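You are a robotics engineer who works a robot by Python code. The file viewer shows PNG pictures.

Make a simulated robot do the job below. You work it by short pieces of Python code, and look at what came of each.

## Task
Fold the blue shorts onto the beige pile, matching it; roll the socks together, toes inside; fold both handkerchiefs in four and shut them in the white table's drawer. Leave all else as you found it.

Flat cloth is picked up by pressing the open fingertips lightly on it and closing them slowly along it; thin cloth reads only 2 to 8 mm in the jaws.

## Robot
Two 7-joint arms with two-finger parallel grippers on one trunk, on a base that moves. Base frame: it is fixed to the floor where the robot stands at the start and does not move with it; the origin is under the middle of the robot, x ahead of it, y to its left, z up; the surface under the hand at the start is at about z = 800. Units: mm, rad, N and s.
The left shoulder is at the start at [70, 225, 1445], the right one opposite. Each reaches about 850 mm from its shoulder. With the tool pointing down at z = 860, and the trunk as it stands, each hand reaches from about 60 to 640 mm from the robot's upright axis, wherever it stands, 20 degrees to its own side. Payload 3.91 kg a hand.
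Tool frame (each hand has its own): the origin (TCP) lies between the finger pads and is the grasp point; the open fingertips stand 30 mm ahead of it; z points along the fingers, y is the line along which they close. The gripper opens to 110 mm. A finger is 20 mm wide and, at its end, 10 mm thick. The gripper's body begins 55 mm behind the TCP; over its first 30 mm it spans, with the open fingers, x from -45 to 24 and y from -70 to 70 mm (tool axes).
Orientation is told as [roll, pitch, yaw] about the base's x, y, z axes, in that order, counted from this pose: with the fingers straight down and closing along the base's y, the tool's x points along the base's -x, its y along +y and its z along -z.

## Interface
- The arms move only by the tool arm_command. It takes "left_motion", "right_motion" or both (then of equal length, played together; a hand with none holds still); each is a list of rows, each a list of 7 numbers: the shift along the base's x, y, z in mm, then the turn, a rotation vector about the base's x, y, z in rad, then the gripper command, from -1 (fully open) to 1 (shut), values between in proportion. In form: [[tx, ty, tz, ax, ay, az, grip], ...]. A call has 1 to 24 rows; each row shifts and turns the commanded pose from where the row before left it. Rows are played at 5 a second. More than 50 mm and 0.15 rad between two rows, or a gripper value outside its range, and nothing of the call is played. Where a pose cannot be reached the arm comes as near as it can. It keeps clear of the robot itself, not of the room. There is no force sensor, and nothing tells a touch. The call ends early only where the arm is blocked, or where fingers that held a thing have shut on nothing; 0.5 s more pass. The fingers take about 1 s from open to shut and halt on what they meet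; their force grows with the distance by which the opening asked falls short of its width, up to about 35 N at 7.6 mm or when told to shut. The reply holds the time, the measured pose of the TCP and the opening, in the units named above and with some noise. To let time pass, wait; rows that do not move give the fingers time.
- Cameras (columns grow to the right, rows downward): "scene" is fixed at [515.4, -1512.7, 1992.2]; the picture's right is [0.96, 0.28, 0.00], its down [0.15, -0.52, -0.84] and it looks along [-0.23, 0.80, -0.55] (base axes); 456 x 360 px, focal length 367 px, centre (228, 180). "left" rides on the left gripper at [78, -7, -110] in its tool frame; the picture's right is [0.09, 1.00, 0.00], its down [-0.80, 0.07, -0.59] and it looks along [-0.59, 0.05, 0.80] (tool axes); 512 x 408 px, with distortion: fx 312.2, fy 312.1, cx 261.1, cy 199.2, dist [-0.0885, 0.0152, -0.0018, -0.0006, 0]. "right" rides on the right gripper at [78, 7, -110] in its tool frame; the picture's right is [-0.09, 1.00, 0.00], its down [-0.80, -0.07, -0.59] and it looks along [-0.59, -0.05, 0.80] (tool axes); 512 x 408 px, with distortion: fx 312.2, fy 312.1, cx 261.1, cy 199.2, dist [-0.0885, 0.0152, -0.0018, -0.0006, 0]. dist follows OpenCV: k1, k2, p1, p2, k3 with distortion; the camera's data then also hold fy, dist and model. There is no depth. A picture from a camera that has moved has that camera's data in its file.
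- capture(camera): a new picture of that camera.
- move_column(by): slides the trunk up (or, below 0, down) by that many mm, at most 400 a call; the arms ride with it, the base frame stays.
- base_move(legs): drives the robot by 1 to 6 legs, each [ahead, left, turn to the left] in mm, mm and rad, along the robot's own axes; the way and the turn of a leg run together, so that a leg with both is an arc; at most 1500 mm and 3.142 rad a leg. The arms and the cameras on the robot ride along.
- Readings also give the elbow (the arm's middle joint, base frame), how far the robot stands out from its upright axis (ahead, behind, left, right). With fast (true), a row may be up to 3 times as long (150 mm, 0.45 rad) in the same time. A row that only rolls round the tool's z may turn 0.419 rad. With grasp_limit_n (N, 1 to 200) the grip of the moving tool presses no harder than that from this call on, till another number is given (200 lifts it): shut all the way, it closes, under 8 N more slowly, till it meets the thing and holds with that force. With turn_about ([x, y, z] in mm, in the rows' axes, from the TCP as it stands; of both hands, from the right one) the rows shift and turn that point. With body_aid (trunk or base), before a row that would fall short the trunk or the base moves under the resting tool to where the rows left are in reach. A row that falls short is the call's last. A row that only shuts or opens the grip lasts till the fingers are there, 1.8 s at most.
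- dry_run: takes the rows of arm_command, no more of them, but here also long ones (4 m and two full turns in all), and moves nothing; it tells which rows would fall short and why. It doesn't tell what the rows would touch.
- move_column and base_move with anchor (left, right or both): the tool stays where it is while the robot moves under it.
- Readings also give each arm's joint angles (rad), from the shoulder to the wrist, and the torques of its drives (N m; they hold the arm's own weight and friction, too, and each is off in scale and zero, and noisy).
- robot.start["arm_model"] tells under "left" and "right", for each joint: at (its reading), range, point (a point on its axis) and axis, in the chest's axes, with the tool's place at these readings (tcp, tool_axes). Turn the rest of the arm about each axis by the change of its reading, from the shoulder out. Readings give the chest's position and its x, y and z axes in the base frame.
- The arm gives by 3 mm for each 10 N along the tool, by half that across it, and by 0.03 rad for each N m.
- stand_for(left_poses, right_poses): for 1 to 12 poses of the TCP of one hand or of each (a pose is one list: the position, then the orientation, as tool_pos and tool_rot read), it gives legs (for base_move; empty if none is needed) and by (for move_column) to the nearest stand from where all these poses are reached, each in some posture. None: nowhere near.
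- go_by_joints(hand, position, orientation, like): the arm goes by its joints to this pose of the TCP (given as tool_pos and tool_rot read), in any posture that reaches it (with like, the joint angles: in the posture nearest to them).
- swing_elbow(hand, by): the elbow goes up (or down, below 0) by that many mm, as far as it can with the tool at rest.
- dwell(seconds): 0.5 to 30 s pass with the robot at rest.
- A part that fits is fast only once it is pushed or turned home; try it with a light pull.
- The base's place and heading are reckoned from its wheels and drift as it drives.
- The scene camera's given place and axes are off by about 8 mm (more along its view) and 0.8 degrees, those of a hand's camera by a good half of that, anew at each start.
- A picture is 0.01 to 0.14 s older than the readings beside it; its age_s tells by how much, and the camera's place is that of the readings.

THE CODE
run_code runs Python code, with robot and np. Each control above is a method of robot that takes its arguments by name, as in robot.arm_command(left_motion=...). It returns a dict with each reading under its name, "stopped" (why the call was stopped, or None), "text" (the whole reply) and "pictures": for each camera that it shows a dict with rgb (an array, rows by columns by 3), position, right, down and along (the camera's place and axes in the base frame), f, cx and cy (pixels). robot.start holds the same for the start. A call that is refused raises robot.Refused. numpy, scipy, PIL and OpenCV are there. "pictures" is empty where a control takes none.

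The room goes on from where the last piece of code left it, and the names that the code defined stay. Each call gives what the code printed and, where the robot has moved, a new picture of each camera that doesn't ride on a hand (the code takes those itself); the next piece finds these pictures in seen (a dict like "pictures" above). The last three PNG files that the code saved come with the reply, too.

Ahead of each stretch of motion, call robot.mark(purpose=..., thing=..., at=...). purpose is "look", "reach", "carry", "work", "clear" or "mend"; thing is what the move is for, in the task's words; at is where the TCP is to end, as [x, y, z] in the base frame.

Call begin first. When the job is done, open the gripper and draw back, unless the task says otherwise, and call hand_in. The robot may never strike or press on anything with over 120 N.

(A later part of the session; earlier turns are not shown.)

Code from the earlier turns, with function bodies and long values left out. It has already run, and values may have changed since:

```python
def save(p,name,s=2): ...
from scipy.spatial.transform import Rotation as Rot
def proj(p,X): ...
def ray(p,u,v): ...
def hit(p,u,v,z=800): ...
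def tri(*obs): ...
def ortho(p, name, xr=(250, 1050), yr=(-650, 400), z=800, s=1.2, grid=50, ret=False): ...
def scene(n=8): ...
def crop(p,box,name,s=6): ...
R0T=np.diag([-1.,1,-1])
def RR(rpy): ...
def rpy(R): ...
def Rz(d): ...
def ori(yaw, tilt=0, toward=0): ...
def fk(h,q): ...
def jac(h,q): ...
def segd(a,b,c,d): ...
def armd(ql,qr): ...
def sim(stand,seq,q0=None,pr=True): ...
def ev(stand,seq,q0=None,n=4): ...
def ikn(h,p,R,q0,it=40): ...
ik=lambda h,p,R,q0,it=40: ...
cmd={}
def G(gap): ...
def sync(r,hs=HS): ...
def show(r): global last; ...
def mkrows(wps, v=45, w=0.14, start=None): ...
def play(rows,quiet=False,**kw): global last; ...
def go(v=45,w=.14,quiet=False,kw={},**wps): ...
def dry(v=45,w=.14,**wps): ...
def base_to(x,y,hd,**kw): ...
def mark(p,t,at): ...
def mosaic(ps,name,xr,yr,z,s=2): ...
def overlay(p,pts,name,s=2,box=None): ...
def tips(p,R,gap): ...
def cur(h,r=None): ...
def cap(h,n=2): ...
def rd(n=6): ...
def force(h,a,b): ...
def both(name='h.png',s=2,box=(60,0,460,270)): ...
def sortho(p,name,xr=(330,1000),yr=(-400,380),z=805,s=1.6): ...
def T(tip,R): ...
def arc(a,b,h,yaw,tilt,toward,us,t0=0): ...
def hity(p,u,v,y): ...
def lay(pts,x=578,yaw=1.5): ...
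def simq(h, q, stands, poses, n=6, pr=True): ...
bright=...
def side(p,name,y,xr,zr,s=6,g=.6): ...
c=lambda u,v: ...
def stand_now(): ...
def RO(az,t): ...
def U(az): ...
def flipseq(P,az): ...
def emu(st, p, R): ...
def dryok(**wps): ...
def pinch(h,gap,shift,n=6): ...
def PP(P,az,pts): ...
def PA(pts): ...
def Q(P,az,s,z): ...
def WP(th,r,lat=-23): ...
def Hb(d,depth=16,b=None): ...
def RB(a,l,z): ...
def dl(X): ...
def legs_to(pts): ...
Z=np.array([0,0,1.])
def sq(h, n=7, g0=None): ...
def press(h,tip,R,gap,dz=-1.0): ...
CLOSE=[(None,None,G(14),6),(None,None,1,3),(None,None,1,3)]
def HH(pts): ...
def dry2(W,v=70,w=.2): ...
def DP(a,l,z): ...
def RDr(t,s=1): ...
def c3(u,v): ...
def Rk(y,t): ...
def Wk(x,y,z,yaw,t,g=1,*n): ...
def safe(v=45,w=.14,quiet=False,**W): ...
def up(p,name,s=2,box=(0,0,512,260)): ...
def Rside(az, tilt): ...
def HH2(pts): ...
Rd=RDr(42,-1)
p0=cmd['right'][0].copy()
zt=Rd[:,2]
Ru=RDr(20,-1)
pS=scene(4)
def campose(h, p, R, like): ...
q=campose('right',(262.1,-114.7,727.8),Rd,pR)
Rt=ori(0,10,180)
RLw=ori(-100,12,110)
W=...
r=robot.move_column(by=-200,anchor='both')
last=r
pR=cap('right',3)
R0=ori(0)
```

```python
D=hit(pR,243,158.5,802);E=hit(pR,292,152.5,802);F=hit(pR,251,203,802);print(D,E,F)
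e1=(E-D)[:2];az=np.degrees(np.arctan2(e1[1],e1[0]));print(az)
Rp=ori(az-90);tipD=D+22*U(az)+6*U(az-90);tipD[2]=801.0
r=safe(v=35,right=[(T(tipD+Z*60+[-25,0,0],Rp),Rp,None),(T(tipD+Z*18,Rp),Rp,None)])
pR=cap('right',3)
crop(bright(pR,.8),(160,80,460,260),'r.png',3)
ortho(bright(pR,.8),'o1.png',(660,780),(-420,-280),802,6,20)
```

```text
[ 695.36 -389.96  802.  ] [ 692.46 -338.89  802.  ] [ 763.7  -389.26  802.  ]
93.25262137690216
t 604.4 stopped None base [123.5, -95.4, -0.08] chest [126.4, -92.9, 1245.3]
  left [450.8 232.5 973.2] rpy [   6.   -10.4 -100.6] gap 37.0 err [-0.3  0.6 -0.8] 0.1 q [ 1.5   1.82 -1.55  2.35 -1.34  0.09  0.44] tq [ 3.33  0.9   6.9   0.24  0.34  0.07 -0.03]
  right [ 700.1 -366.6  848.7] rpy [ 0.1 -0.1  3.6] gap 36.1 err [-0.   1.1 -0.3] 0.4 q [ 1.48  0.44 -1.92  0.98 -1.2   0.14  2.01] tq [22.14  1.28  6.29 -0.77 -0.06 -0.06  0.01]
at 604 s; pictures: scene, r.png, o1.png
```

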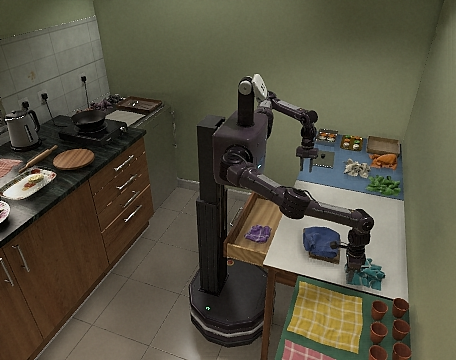

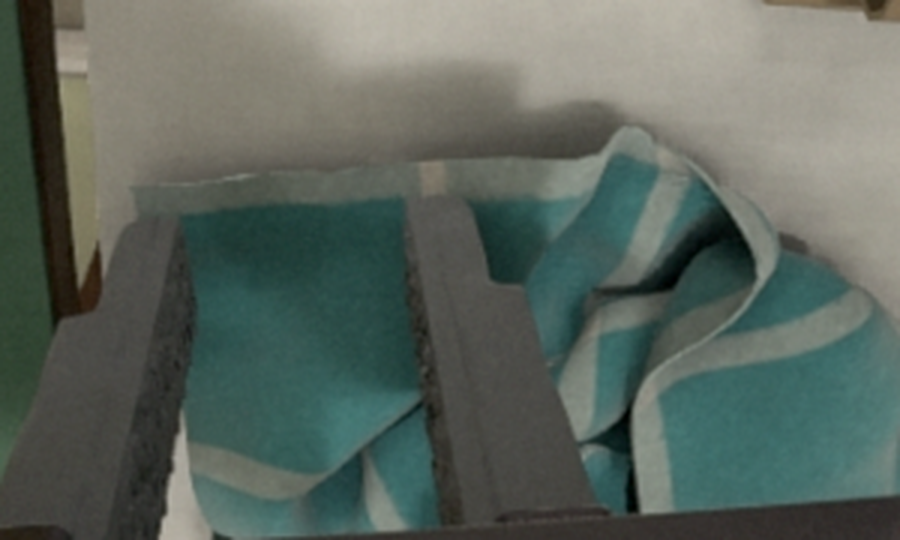

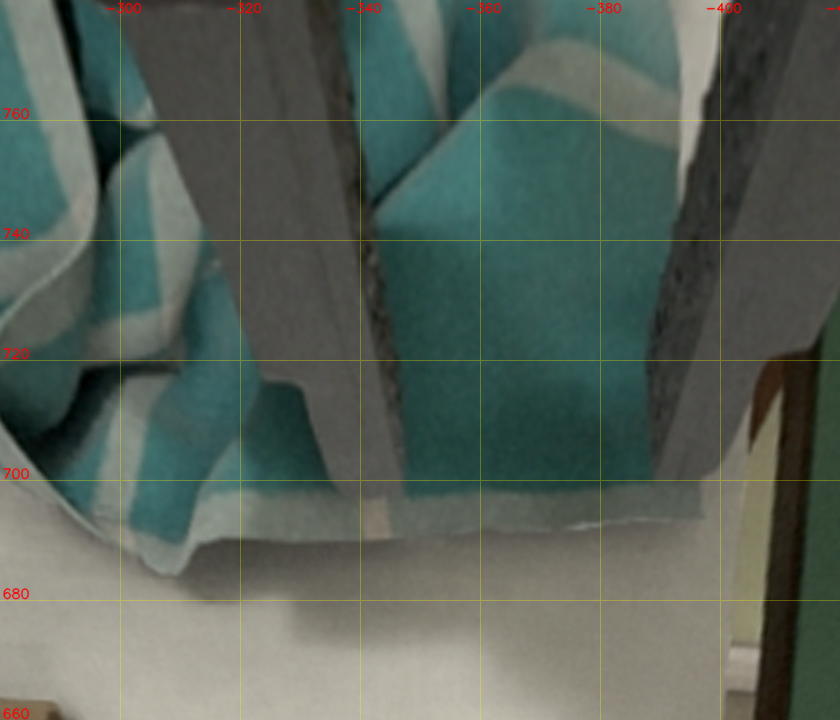

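```python
tipD=np.array([699,-372.5,801.2])
mark('reach','teal handkerchief',T(tipD,Rp))
r=press('right',tipD,Rp,36)
pR=cap('right',3);crop(bright(pR,.8),(160,80,460,260),'r.png',3)
```

```text
t 605.3 stopped None base [123.5, -95.4, -0.08] chest [126.3, -93.1, 1245.3]
  left [450.8 232.4 973.3] rpy [   6.   -10.4 -100.6] gap 37.0 err [-0.3  0.5 -0.7] 0.1 q [ 1.5   1.82 -1.55  2.35 -1.34  0.09  0.44] tq [ 3.45  1.13  6.78  0.11  0.37  0.07 -0.02]
  right [ 699.1 -372.8  830.9] rpy [ 0.1 -0.1  3.5] gap 36.1 err [0.1 0.8 0.4] 0.3 q [ 1.45  0.43 -1.92  0.95 -1.17  0.14  1.99] tq [22.04  0.69  5.87 -0.96 -0.05 -0.02 -0.02]
[ 0.56  0.34 -0.92]
at 605 s; pictures: scene, r.png
```

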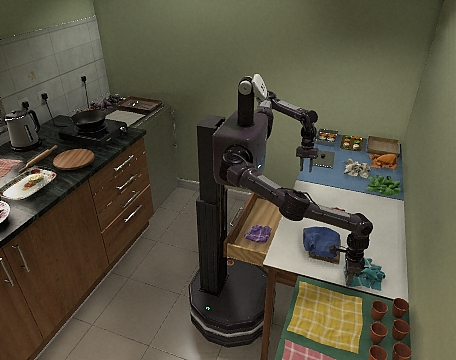

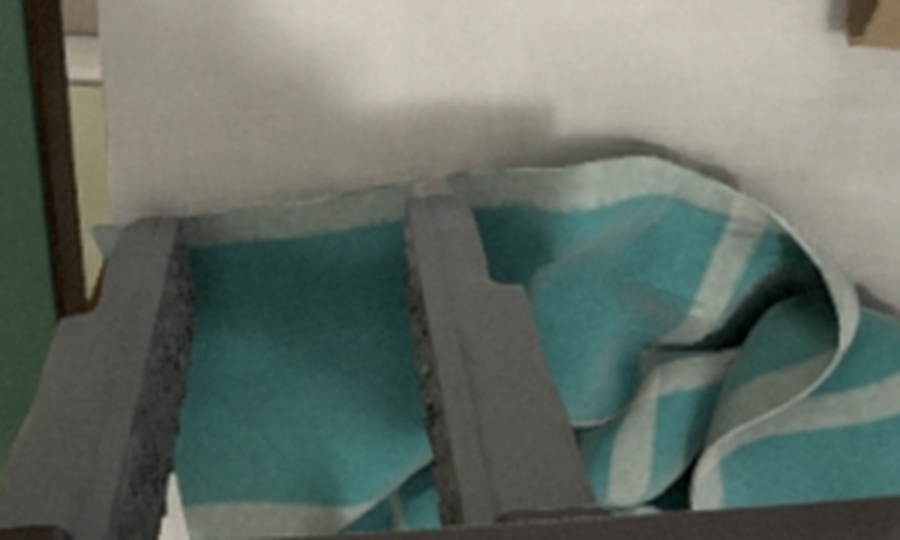

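```python
r0=last
r=go(right=[(cmd['right'][0]-Z*1.8,None,None,1)]+CLOSE);print(force('right',r0,r))
pR=cap('right',3);crop(bright(pR,.8),(160,80,460,260),'r.png',3)
```

```text
t 613.5 stopped None base [123.5, -95.4, -0.08] chest [125.8, -92.6, 1245.3]
  left [450.6 232.7 973.2] rpy [   6.   -10.4 -100.6] gap 37.0 err [-0.5  0.8 -0.8] 0.1 q [ 1.5   1.82 -1.55  2.35 -1.34  0.09  0.44] tq [3.47 0.63 6.87 0.01 0.36 0.05 0.  ]
  right [ 699.3 -371.7  830.7] rpy [0.1 0.  3.2] gap 2.0 err [0.3 1.9 2. ] 0.1 q [ 1.44  0.43 -1.92  0.94 -1.17  0.14  1.99] tq [19.76  1.09  4.65 -1.32 -0.11 -0.11 -0.01]
[ 0.7  -0.89 -4.86]
at 614 s; pictures: scene, r.png
```

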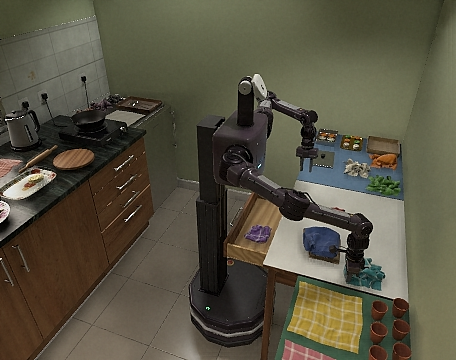

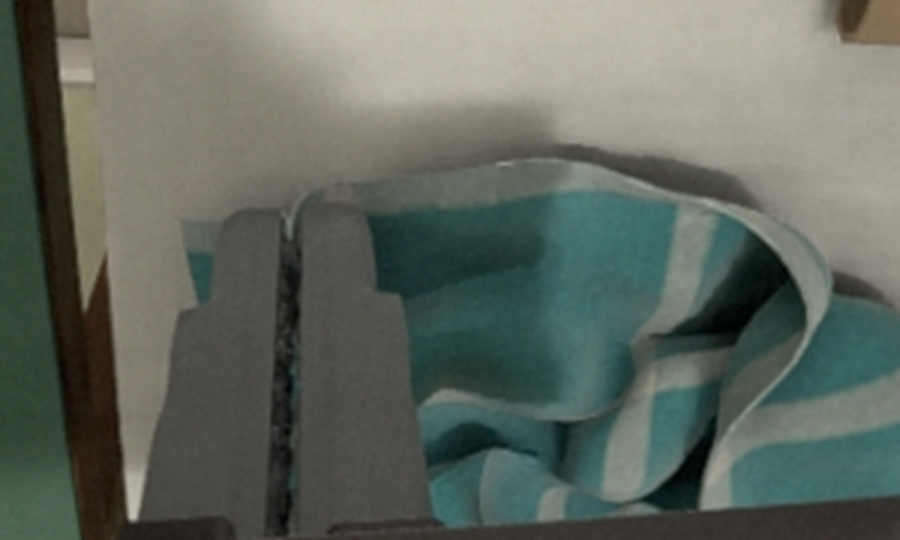

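```python
Rr=ori(8,8,-170)
mark('carry','teal handkerchief',(480,20,1130))
r=safe(v=30,right=[(cmd['right'][0]+Z*30,None,None),(T((705,-355,890),Rp),Rp,None),(T((700,-345,965),Rr),Rr,None)])
r=robot.move_column(by=200,anchor='left');sync(r);last=r;show(r);print(r['stopped'])
pR=cap('right',2);pS=scene(4);up(pR,'r.png');crop(pS,(310,180,400,290),'s.png',8)
```

```text
t 615.4 stopped None base [123.5, -95.4, -0.08] chest [125.7, -93.1, 1245.2]
  left [450.6 232.4 973.3] rpy [   6.   -10.4 -100.6] gap 37.0 err [-0.5  0.5 -0.7] 0.1 q [ 1.5   1.82 -1.55  2.35 -1.35  0.09  0.44] tq [ 3.27  0.31  6.83 -0.13  0.38  0.01  0.02]
  right [ 695.4 -344.8  995.2] rpy [ 0.4 -8.   7.8] gap 2.0 err [-0.5  0.9  0.5] 0.2 q [ 1.83  0.6  -1.94  1.4  -1.26  0.17  2.16] tq [19.62 -0.79  7.83 -2.02  0.26  0.05 -0.04]
t 618.8 stopped None base [123.5, -95.4, -0.08] chest [127.1, -92.9, 1445.6]
  left [450.5 232.9 972.5] rpy [   6.   -10.3 -100.6] gap 37.0 err [0. 0. 0.] 0.0 q [ 1.17  1.51 -1.99  1.98 -0.65 -0.17  0.22] tq [ 5.03  3.82  5.37  2.05  0.36  0.04 -0.04]
  right [ 696.2 -344.7 1193.6] rpy [ 0.5 -7.9  7.8] gap 2.0 err [0. 0. 0.] 0.0 q [ 1.83  0.6  -1.95  1.4  -1.25  0.17  2.16] tq [20.29 -0.76  7.67 -2.02  0.19 -0.1  -0.06]
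None
at 619 s; pictures: scene, r.png, s.png
```

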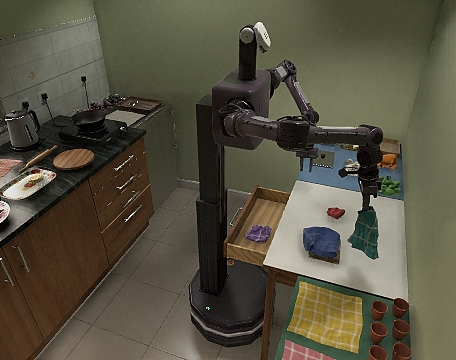

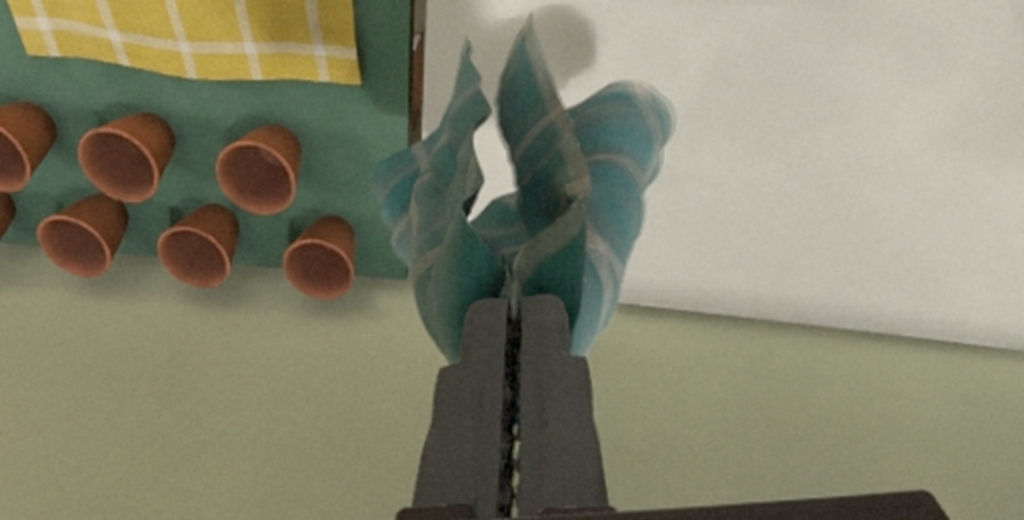

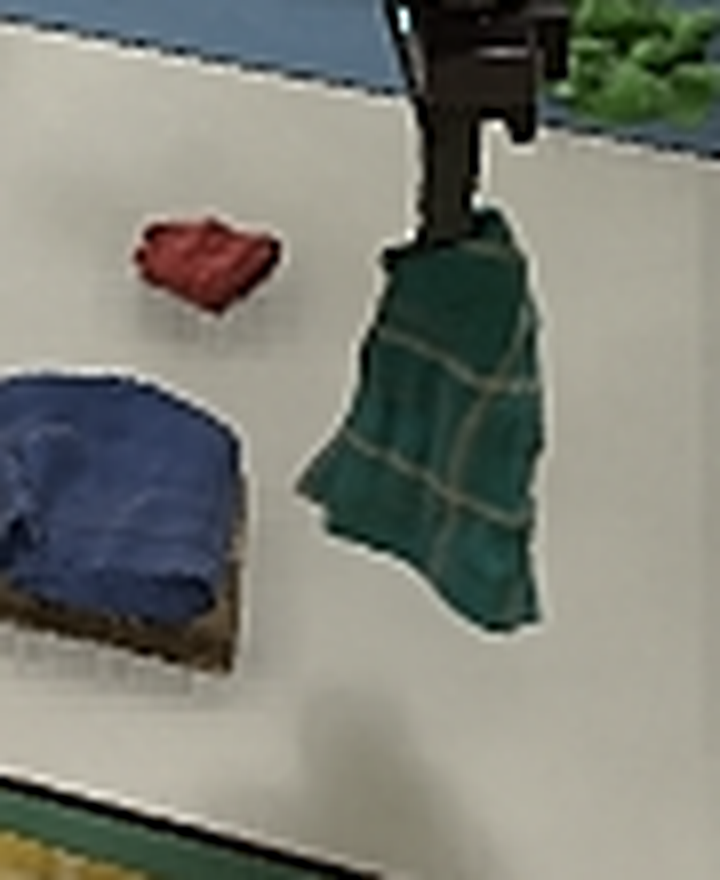

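```python
pR=cap('right',1);pS=scene(1)
print('bottom',hit(pS,373,259,890).round(),hit(pS,373,259,910).round())
for k,a,b in (('A',(265,8),(347.5,241)),('C',(234,20),(350.5,246))): print(k,tri((pR,*a),(pS,*b)))
R1=ori(25,15,-140);R2=ori(42,15,-120);R3=ori(45,12,-110);R4=ori(35,12,-100);R5=ori(22,15,-90)
Wc=dict(right=[(T((610,-240,1195),R1),R1,None),(T((490,-80,1185),R2),R2,None),(T((445,30,1115),R3),R3,None),(T((440,40,1060),R3),R3,None)])
Wl=dict(right=[(T((443,20,990),R3),R3,None),(T((452,-35,935),R4),R4,None),(T((460,-95,905),R5),R5,None)])
dry2(dict(right=Wc['right']+Wl['right']),50,.15)
```

```text
bottom [ 785. -298.  890.] [ 780. -320.  910.]
A (array([ 665.  , -337.95,  993.99]), [array([0. , 1.2]), array([-0.2,  0. ])])
C (array([ 676.22, -364.11,  993.77]), [array([0.1, 1.9]), array([-0.4,  0. ])])
18 rows every row is in reach
at 620 s; pictures: scene
```

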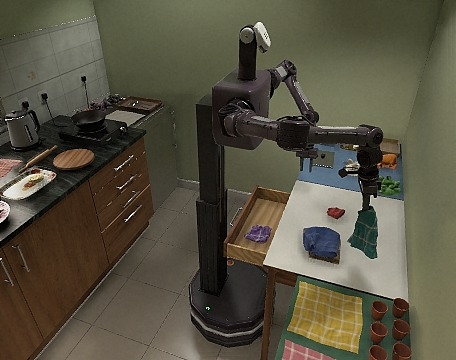

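```python
R1=ori(30,12,-150);R2=ori(55,12,-130);R3=ori(70,10,-115)
RLw=ori(-100,24,95)
Wc=dict(right=[(T((615,-240,1185),R1),R1,None),(T((505,-85,1180),R2),R2,None),(T((462,20,1120),R3),R3,None),(T((458,32,1085),R3),R3,None,3)],left=[None,((450,260,1000),RLw,None)])
r=safe(v=36,**Wc)
pR=cap('right',1);pL=cap('left',1);pS=scene(2)
up(pR,'r.png');up(pL,'l.png');crop(pS,(270,140,360,230),'s.png',9)
```

```text
t 624.8 stopped None base [123.5, -95.4, -0.08] chest [126.3, -90.1, 1444.4]
  left [ 449.3  259.2 1002.1] rpy [   7.   -23.  -101.3] gap 37.0 err [-0.7 -0.8  2.1] 0.5 q [ 1.2   1.64 -1.94  1.91 -0.7   0.18  0.09] tq [5.01 4.55 6.41 1.7  0.23 0.24 0.04]
  right [ 455.1   28.4 1114.6] rpy [ -1.  -10.3  70.3] gap 2.0 err [-0.7  1.1  0.1] 0.4 q [ 1.7  -0.15 -1.89  1.74 -1.07 -0.05  2.15] tq [14.69  2.08  8.13 -0.56  0.29 -0.15  0.01]
at 625 s; pictures: scene, r.png, l.png, s.png
```

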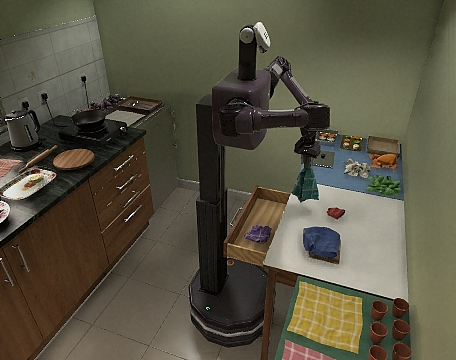

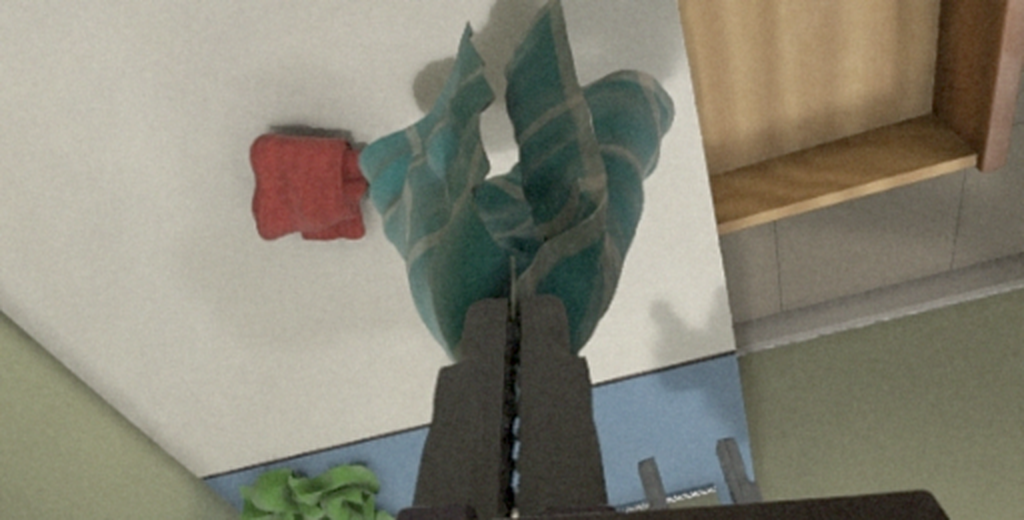

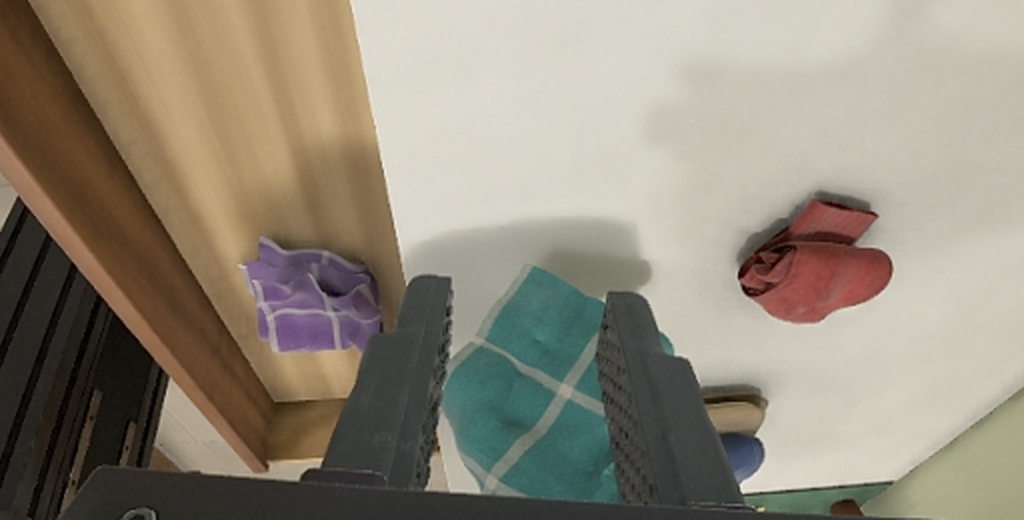

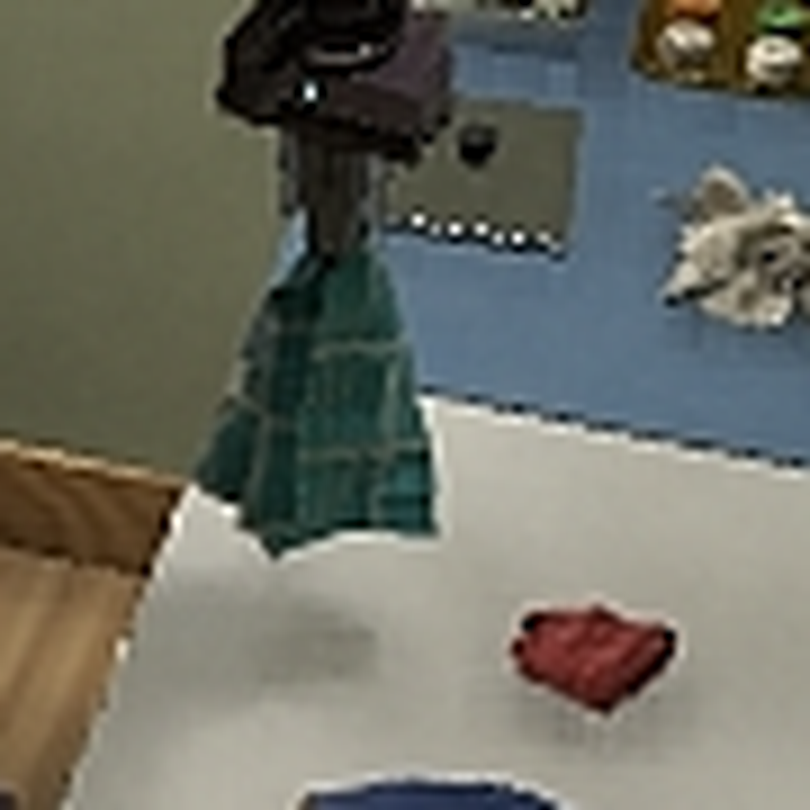

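```python
Ra=ori(68,10,-90);Rb=ori(64,14,-60);Rc=ori(58,22,-60)
RL2=ori(-100,12,110)
W=dict(right=[(T((464,27,1040),Ra),Ra,None),(T((492,5,985),Rb),Rb,None),(T((535,-26,935),Rc),Rc,None),(T((565,-55,903),Rc),Rc,None)],
       left=[((450,245,1000),RLw,None),((448,215,990),RLw,None),((445,180,980),RL2,None),((440,140,965),RL2,None)])
mark('work','teal handkerchief',T((565,-55,903),Rc))
r=safe(v=26,**W)
pR=cap('right',2);pL=cap('left',2);pS=scene(4)
up(pR,'r.png');up(pL,'l.png');crop(pS,(270,150,370,250),'s.png',8)
```

```text
t 628.1 stopped None base [123.5, -95.4, -0.08] chest [127.3, -91.7, 1445.7]
  left [439.1 139.2 967.4] rpy [   6.4  -10.5 -100.6] gap 37.0 err [-0.9 -0.8  2.4] 0.4 q [ 1.1   1.31 -1.96  2.09 -0.64 -0.38  0.43] tq [ 6.97  4.32  5.14  3.59  0.43  0.15 -0.04]
  right [569.7 -63.8 930.4] rpy [ 19.5 -10.5  56.6] gap 2.0 err [-0.9  0.9 -0.4] 0.5 q [ 1.28 -0.   -2.15  1.04 -0.73  0.34  1.64] tq [18.94 -1.67  6.24 -0.12  0.26  0.29  0.07]
at 629 s; pictures: scene, r.png, l.png, s.png
```

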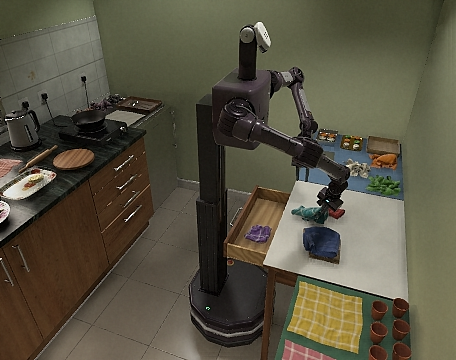

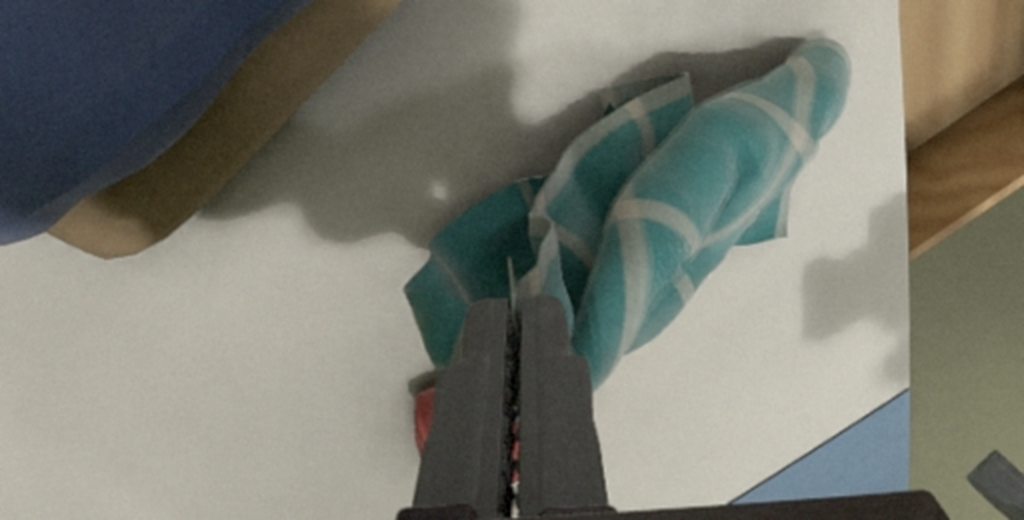

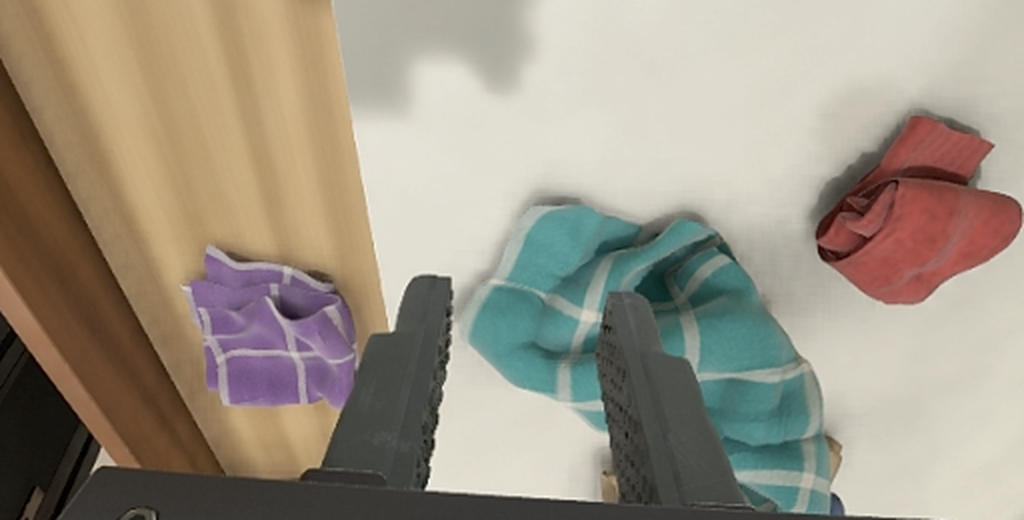

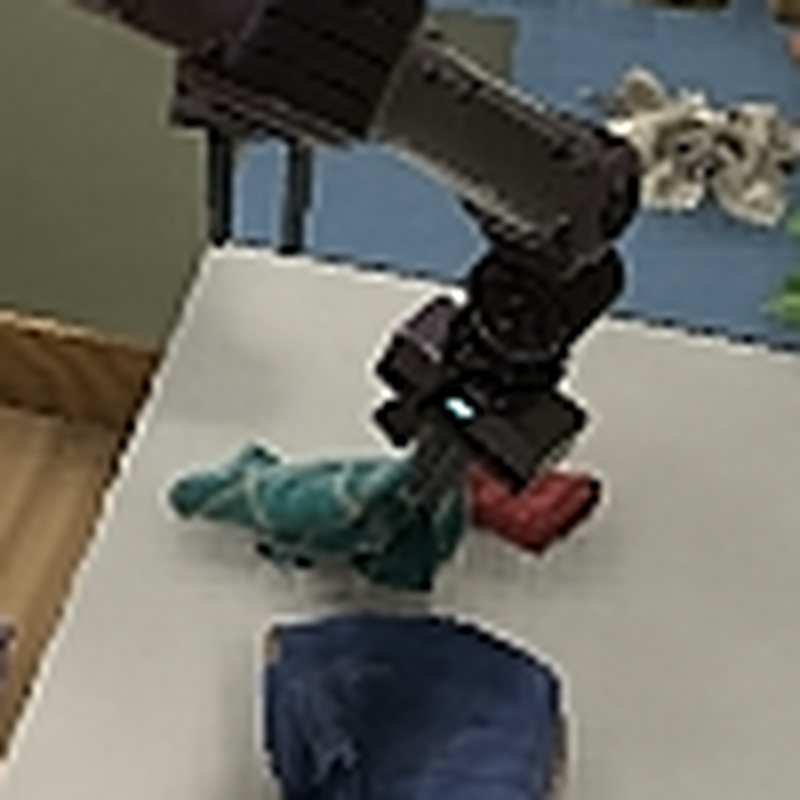

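```python
crop(bright(pR,.65),(190,0,440,190),'r.png',4)
ortho(bright(pR,.7),'o1.png',(370,600),(-80,140),806,4,20)
crop(bright(pL,.8),(70,100,220,220),'l.png',6)
print(tri((pR,344,36.5),(pS,270+262/8,150+548/8)))
print(tri((pR,393,118),(pL,268,103)))
```

```text
(array([471.92, -23.44, 819.75]), [array([-1.6,  0. ]), array([-0.2, -0.2])])
(array([455.58,  91.29, 813.45]), [array([ 0.9, -0.8]), array([ 1.2, -0.4])])
at 629 s; pictures: r.png, o1.png, l.png
```

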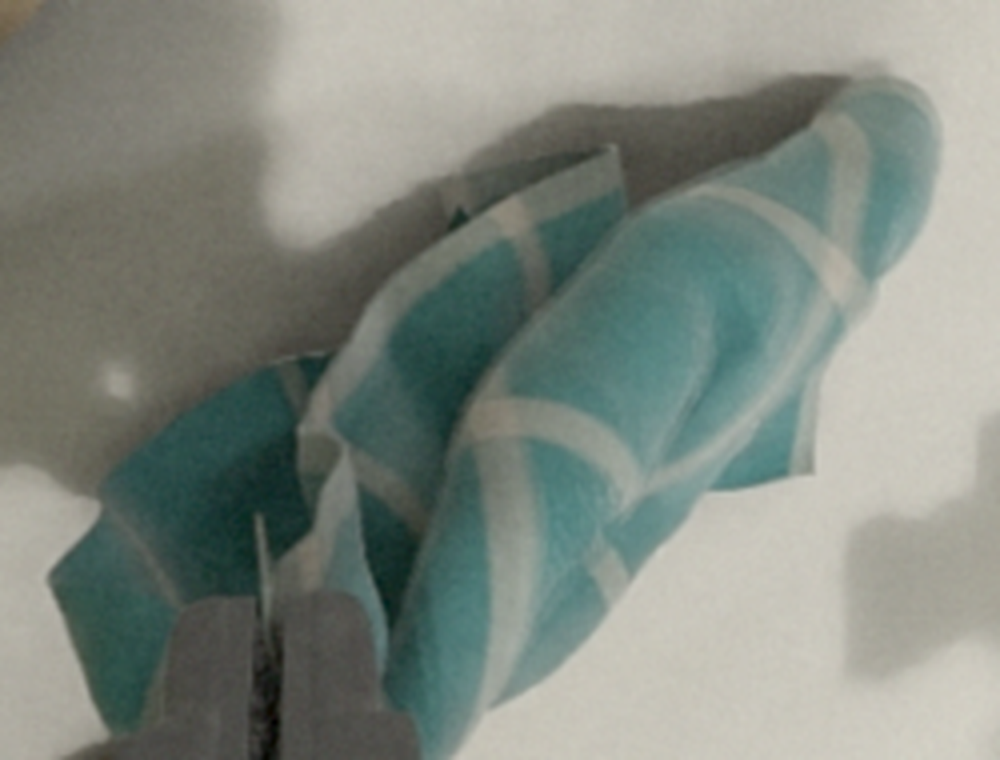

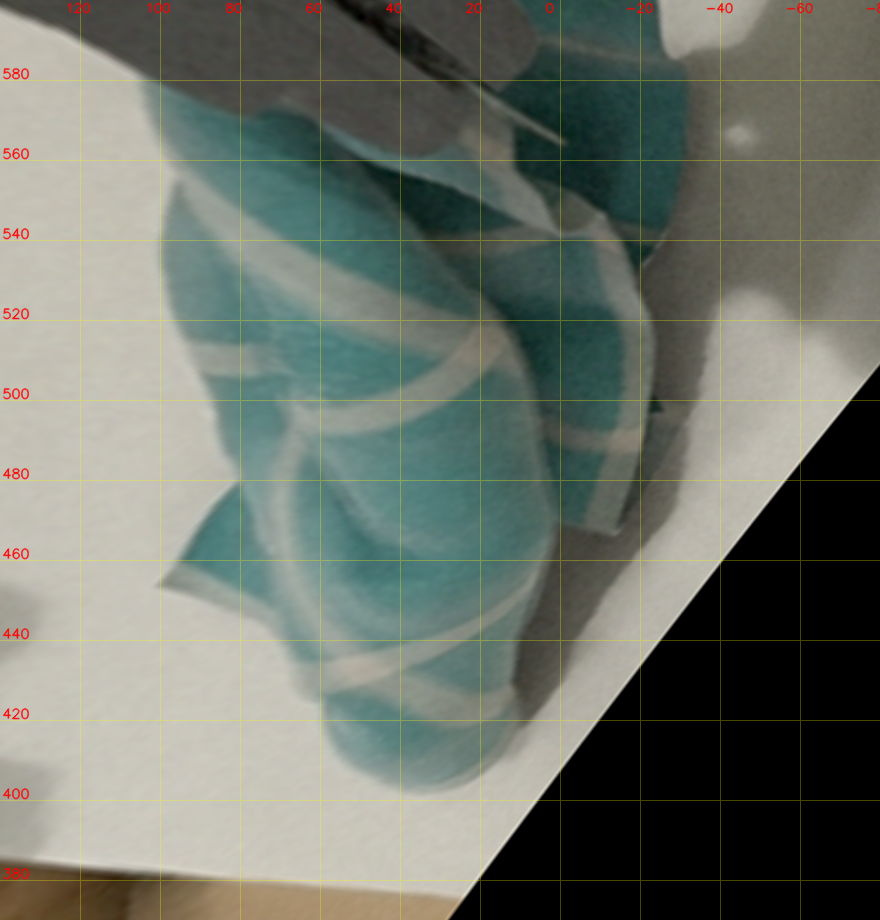

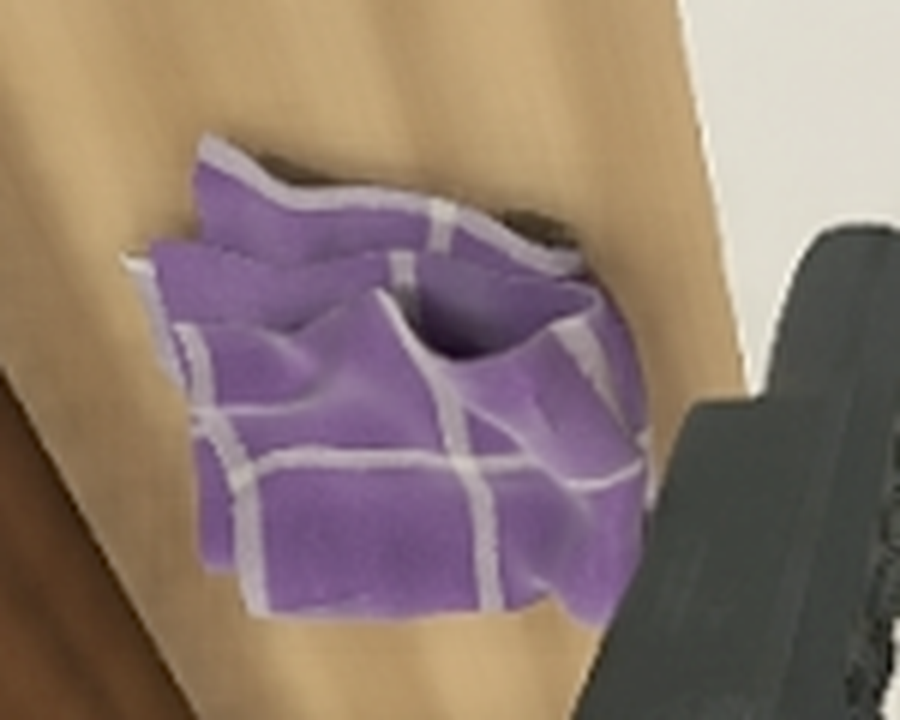

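```python
def HH3(pts):
    # right: pinch as before; left: flat grasp. (x,y,z,az,half,outR,backR,outL,backL,dxL,dzL)
    wl=[];wr=[]
    for x,y,z,a,hf,oR,bR,oL,bL,dx,dz in pts:
        c=np.array([x,y,z],float);n=U(a+90)
        R=Rot.from_rotvec(U(a)*np.radians(oR)).as_matrix()@ori(a,bR,a+180);wr.append((T(c-hf*n,R),R,None))
        R=ori(a,bL,a+180)@R0T.T@Rot.from_rotvec([-np.radians(oL),0,0]).as_matrix()@ori(-90);wl.append((T(c+hf*n+dx*U(a)+dz*Z,R),R,None))
    return dict(left=wl,right=wr)
def dryL(W):
    rows=mkrows(W,1000,10);print(len(rows[next(iter(rows))]),robot.dry_run(**{h+'_motion':rows[h] for h in rows})['text'])
for yaw in (-10,-25,-40):
  for lean,tw in ((15,-130),(25,-110)):
    Rr=ori(yaw,lean,tw);P=np.array([560,-30,1120.]);Aa=P+35*U(yaw+180)-170*Z;Rg=Rside(yaw,88)
    W=dict(right=[(T((550,-30,1000),ori(30,18,-90)),ori(30,18,-90),None),(T(P,Rr),Rr,None),None],left=[((425,150,975),Rside(-65,40),None),(Aa-120*U(yaw),Rg,None),(Aa,Rg,None)])
    W2=HH3([(520,20,1075,-4,88,18,12,12,20,18,0),(375,34,1010,-4,88,18,8,12,15,18,0),(445,30,930,-4,88,18,8,12,30,18,0),(515,25,885,-4,88,18,8,12,45,18,0),(405,44,808,-4,88,8,0,12,52,18,6)])
    for h in W: W[h]+=W2[h]
    print(yaw,lean,end=' ');dryL(W)
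print(HH3([(405,44,808,0,88,8,0,12,52,18,6)])['left'][0][1].round(2))
```

```text
-10 15 8 right hand would fall short: row 2, 3, 4 (row 2: joint 5, 7 at its end (1 is at the shoulder); short by 7.0 mm and 0.035 rad; another posture of the arm reaches the last pose; with body_aid the robot looks for a place from which the rows are in reach)
-10 25 8 every row is in reach
-25 15 8 right hand would fall short: row 2, 3, 4 (row 2: joint 5, 7 at its end (1 is at the shoulder); short by 27.0 mm and 0.209 rad; another posture of the arm reaches the last pose; with body_aid the robot looks for a place from which the rows are in reach)
-25 25 8 right hand would fall short: row 2, 3, 4 (row 2: joint 5, 7 at its end (1 is at the shoulder); short by 8.0 mm and 0.052 rad; another posture of the arm reaches the last pose; with body_aid the robot looks for a place from which the rows are in reach)
-40 15 8 right hand would fall short: row 2, 3, 4 (row 2: joint 5, 7 at its end (1 is at the shoulder); short by 40.0 mm and 0.384 rad; another posture of the arm reaches the last pose; with body_aid the robot looks for a place from which the rows are in reach)
-40 25 8 right hand would fall short: row 2, 3, 4 (row 2: joint 5, 7 at its end (1 is at the shoulder); short by 26.0 mm and 0.262 rad; another posture of the arm reaches the last pose; with body_aid the robot looks for a place from which the rows are in reach)
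[[ 0.16  0.62  0.77]
 [ 0.98  0.   -0.21]
 [-0.13  0.79 -0.6 ]]
at 629 s; pictures: scene
```

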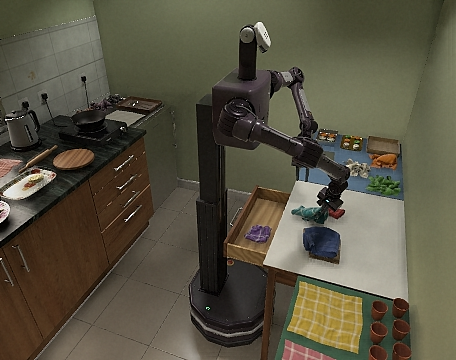

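```python
Rr=ori(-8,23,-115);P=np.array([560,-35,1120.]);Rm=ori(35,18,-85)
W=dict(right=[(T((545,-35,960),ori(50,20,-70)),ori(50,20,-70),None),(T((535,-25,1040),Rm),Rm,None),(T(P,Rr),Rr,None)],left=[((432,145,972),Rside(-85,22),None),((420,140,975),Rside(-62,42),None),((405,100,972),Rside(-32,70),G(30))])
mark('mend','teal handkerchief',T(P,Rr))
r=safe(v=30,w=.12,**W)
r=robot.dwell(seconds=1.0);last=r
pR=cap('right',1);pL=cap('left',1);pS=scene(2)
up(pR,'r.png');up(pL,'l.png');crop(pS,(280,140,370,230),'s.png',9)
```

```text
t 632.6 stopped None base [123.5, -95.4, -0.08] chest [126.0, -92.1, 1444.6]
  left [404.8  99.3 974.4] rpy [ -0.1 -70.  -31.8] gap 29.9 err [-0.2 -0.7  2.4] 0.1 q [ 0.3   1.1  -2.05  1.82  1.24  0.04  0.8 ] tq [ 1.71  7.04  0.5   4.67  1.44  0.59 -0.03]
  right [ 553.7  -44.6 1147.8] rpy [22.  -7.1 -9. ] gap 2.0 err [-1.3  1.   0.2] 0.6 q [ 1.41  0.32 -1.57  1.79 -1.16 -0.25  3.02] tq [17.42  0.22  9.24  1.12  0.78  0.01 -0.01]
at 634 s; pictures: scene, r.png, l.png, s.png
```

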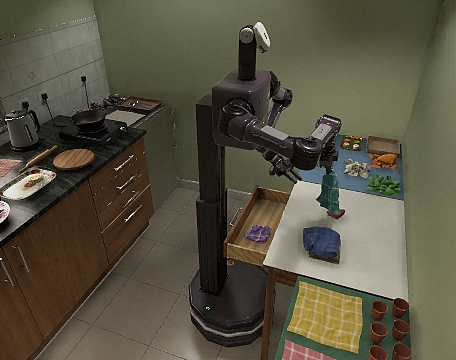

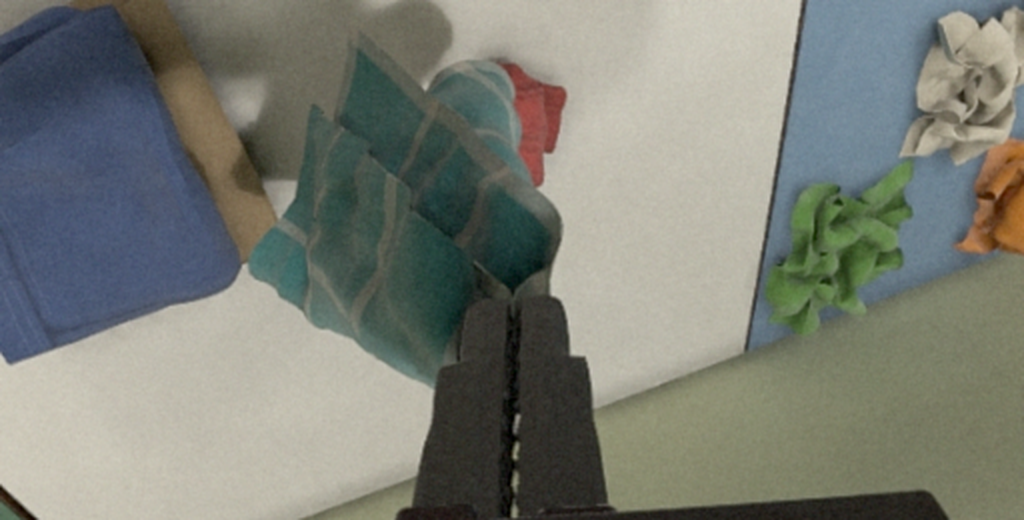

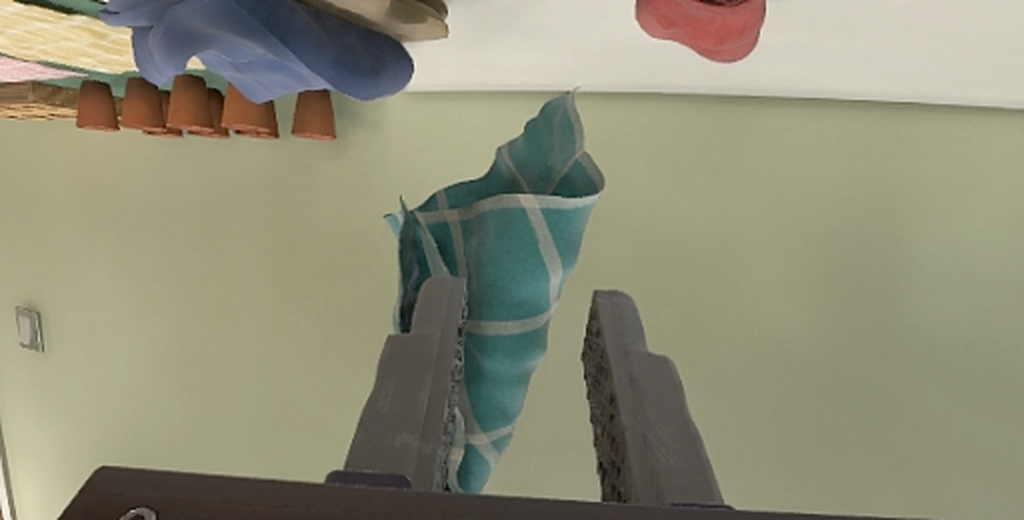

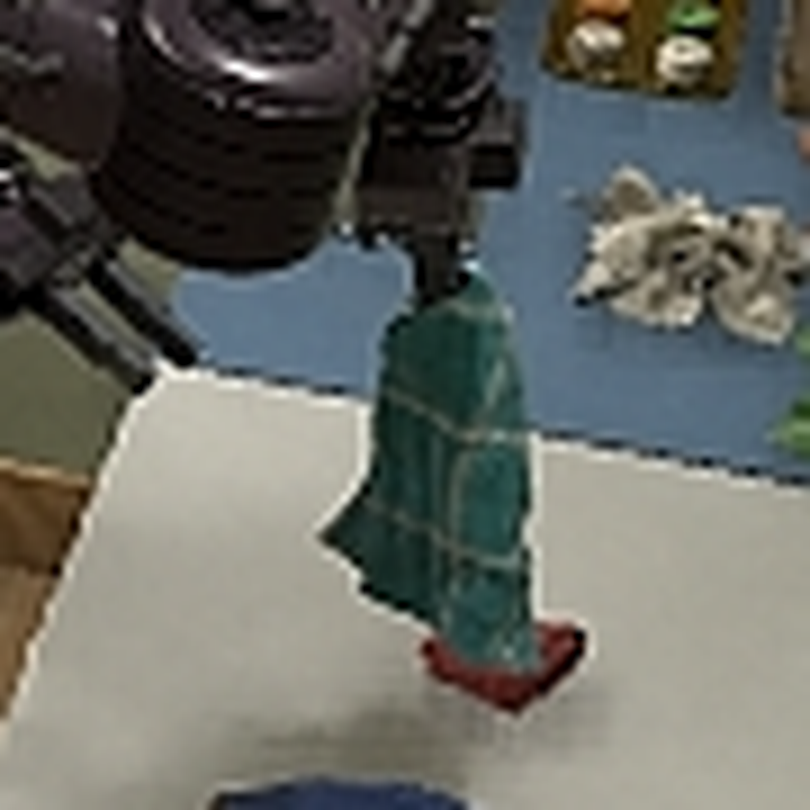

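```python
pR=cap('right',1);pL=cap('left',1);pS=scene(1)
crop(bright(pR,.65),(120,0,300,160),'r.png',6);crop(bright(pL,.65),(170,60,290,200),'l.png',7)
print('A',tri((pR,179,16.5),(pL,201,97.5)),tri((pR,179,16.5),(pS,315.5,199.8)))
print('C',tri((pR,156.5,52.5),(pS,320,205.5)))
```

```text
A (array([520.02, -30.41, 935.07]), [array([-5.4, -2.7]), array([5.2, 1.7])]) (array([520.08, -28.37, 948.73]), [array([-0.2, -0.4]), array([0.1, 0. ])])
C (array([544.06, -56.42, 939.83]), [array([0.2, 0.3]), array([-0.1,  0. ])])
at 635 s; pictures: r.png, l.png
```

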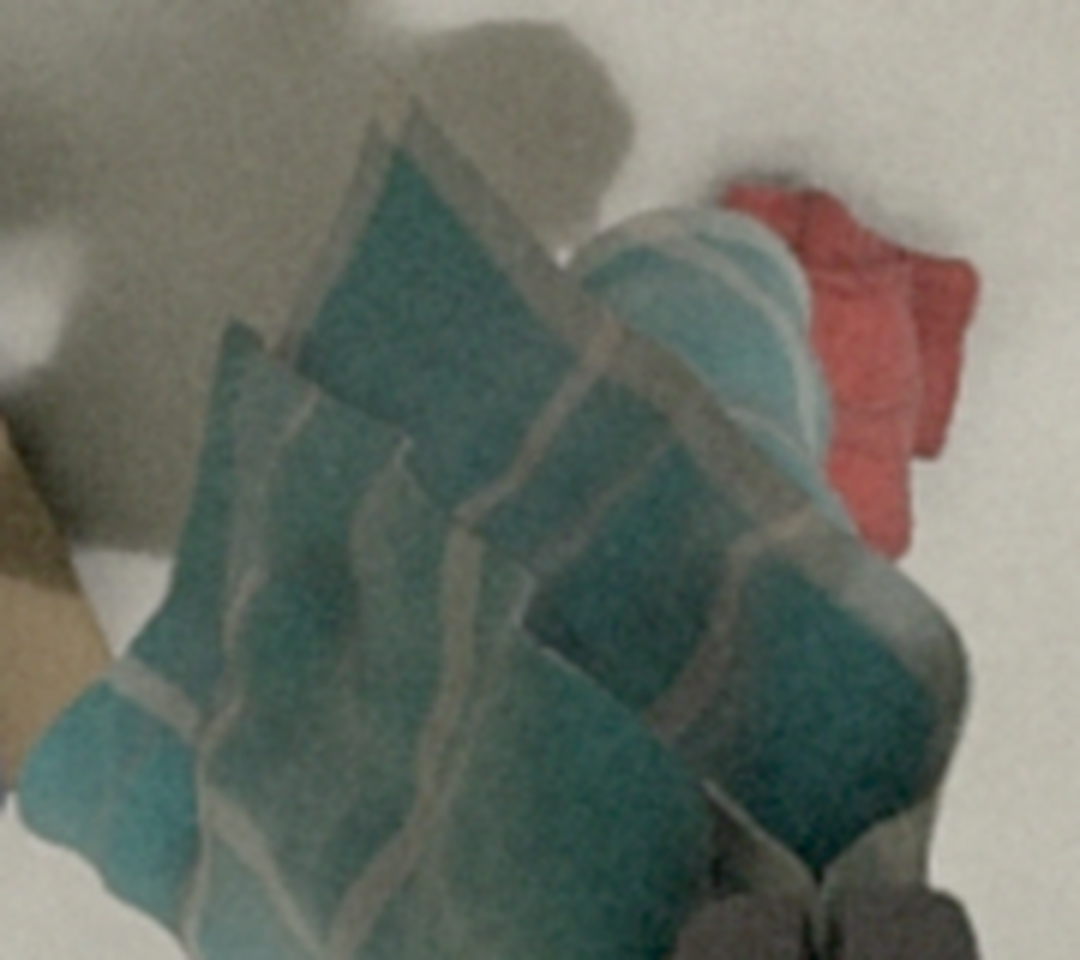

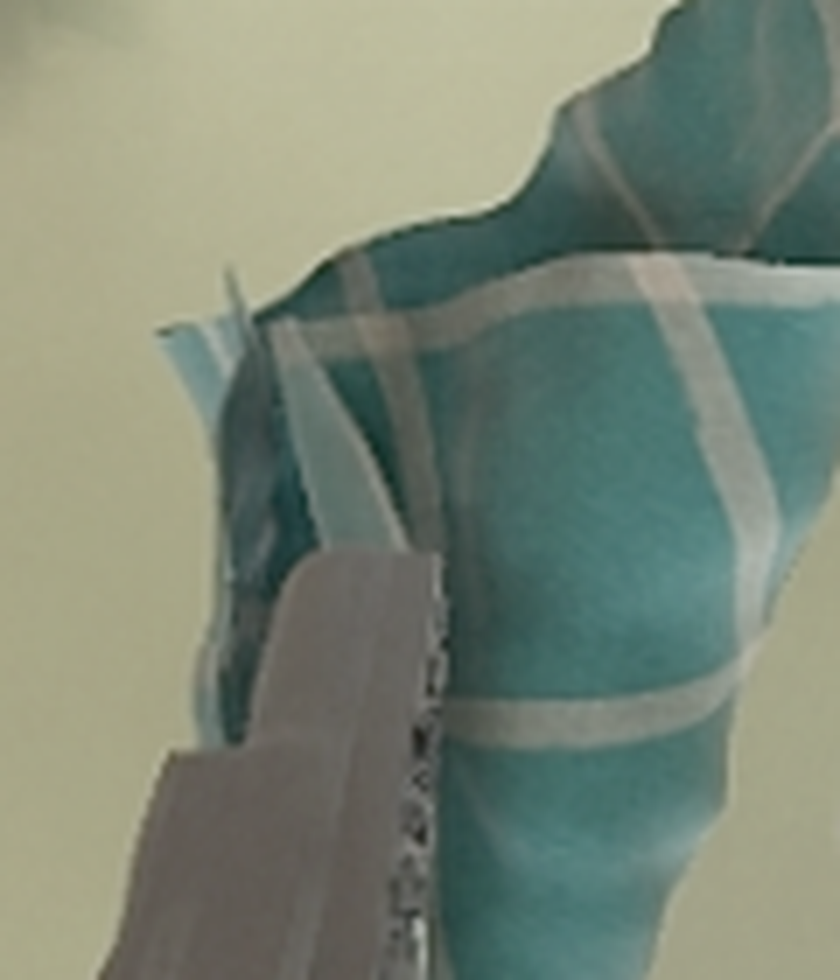

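```python
A,e=tri((pR,189,16.5),(pL,211,105.7));print(A,e)
A,e=tri((pR,182.5,20),(pL,208,106));print(A,e)
print(tri((pR,186,17),(pL,210,105.5),(pS,315.5,199.8)))
print('C',tri((pR,159,53.5),(pL,202.5,98)))
print('u60',tri((pR,167.5,59),(pL,223.6,107)),tri((pR,167.5,59),(pL,208,105)))
for z in (985,995,1005,1015): X=hit(pR,222,54,z);print('v60',X.round(),np.linalg.norm(X-A).round(),proj(pL,X).round())
for z in (905,915,925,935,945): X=hit(pR,167.5,59,z);print('u60',X.round(),np.linalg.norm(X-A).round(),proj(pL,X).round())
print(pL['position'],pR['position'])
```

```text
[522.21 -22.01 941.34] [array([-3.9, -1.8]), array([3.7, 1.3])]
[523.63 -27.65 941.61] [array([-3. , -1.4]), array([2.8, 1. ])]
(array([520.9 , -23.1 , 942.64]), [array([-2.3, -3.2]), array([2.8, 2.8]), array([0.2, 0.4])])
C (array([546.11, -55.56, 933.99]), [array([-1.4, -0.6]), array([1.2, 0.4])])
u60 (array([556.2 , -44.78, 939.67]), [array([6.5, 2.3]), array([-5.6, -1.7])]) (array([550.67, -51.01, 940.65]), [array([-2. , -0.9]), array([1.8, 0.6])])
v60 [549.  -9. 985.] 53.0 [240. 154.]
v60 [545. -11. 995.] 60.0 [235. 164.]
v60 [ 541.  -13. 1005.] 67.0 [231. 174.]
v60 [ 538.  -16. 1015.] 76.0 [226. 184.]
u60 [563. -48. 905.] 58.0 [221.  71.]
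u60 [560. -48. 915.] 50.0 [219.  81.]
u60 [557. -49. 925.] 43.0 [216.  90.]
u60 [554. -49. 935.] 38.0 [213. 100.]
u60 [551. -50. 945.] 35.0 [211. 110.]
[290.5  161.54 939.08] [ 457.35  -62.8  1239.96]
at 635 s; pictures: none, as the robot has not moved
```

```python
A=np.array([521,-25,942.]);nB=np.array([.30,.865,-.33]);zt=np.array([.93,-.34,-.05]);zt/=np.linalg.norm(zt)
nB-=zt*(nB@zt);nB/=np.linalg.norm(nB);Rg=np.c_[np.cross(nB,zt),nB,zt];print(Rg.round(2),Rside(-20,88).round(2))
tipg=A+24*zt-6*Rg[:,0]
mark('reach','teal handkerchief',T(tipg,Rg))
r=safe(v=30,left=[(T(tipg-105*zt+[0,12,0],Rg),Rg,G(24)),(T(tipg-58*zt,Rg),Rg,None,3)])
pR=cap('right',2);pL=cap('left',2)
crop(bright(pR,.65),(100,0,300,160),'r.png',5);crop(bright(pL,.7),(170,40,350,240),'l.png',5)
print(proj(pL,A),proj(pL,tipg),proj(pR,T(tipg-58*zt,Rg)+30*zt))
```

```text
[[-0.16  0.31  0.94]
 [-0.3   0.89 -0.34]
 [-0.94 -0.34 -0.05]] [[-0.03  0.34  0.94]
 [ 0.01  0.94 -0.34]
 [-1.   -0.   -0.03]]
t 637.0 stopped None base [123.5, -95.4, -0.08] chest [125.9, -93.6, 1445.1]
  left [461.7  -3.  952.8] rpy [-81.5 -69.9  62.1] gap 24.0 err [-0.2 -1.8  1.9] 0.2 q [-0.13  0.58 -1.36  1.44  1.21  0.26  1.01] tq [ 1.19  2.21  0.76  5.57  1.36  0.66 -0.06]
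  right [ 553.7  -45.1 1147.8] rpy [22.  -7.1 -8.9] gap 2.0 err [-1.3  0.5  0.2] 0.7 q [ 1.41  0.31 -1.57  1.79 -1.16 -0.25  3.01] tq [16.56  0.11  9.11  1.28  0.81 -0.07  0.02]
[266.71 119.34] [265.2  113.99] [186.36 -30.52]
at 637 s; pictures: scene, r.png, l.png
```

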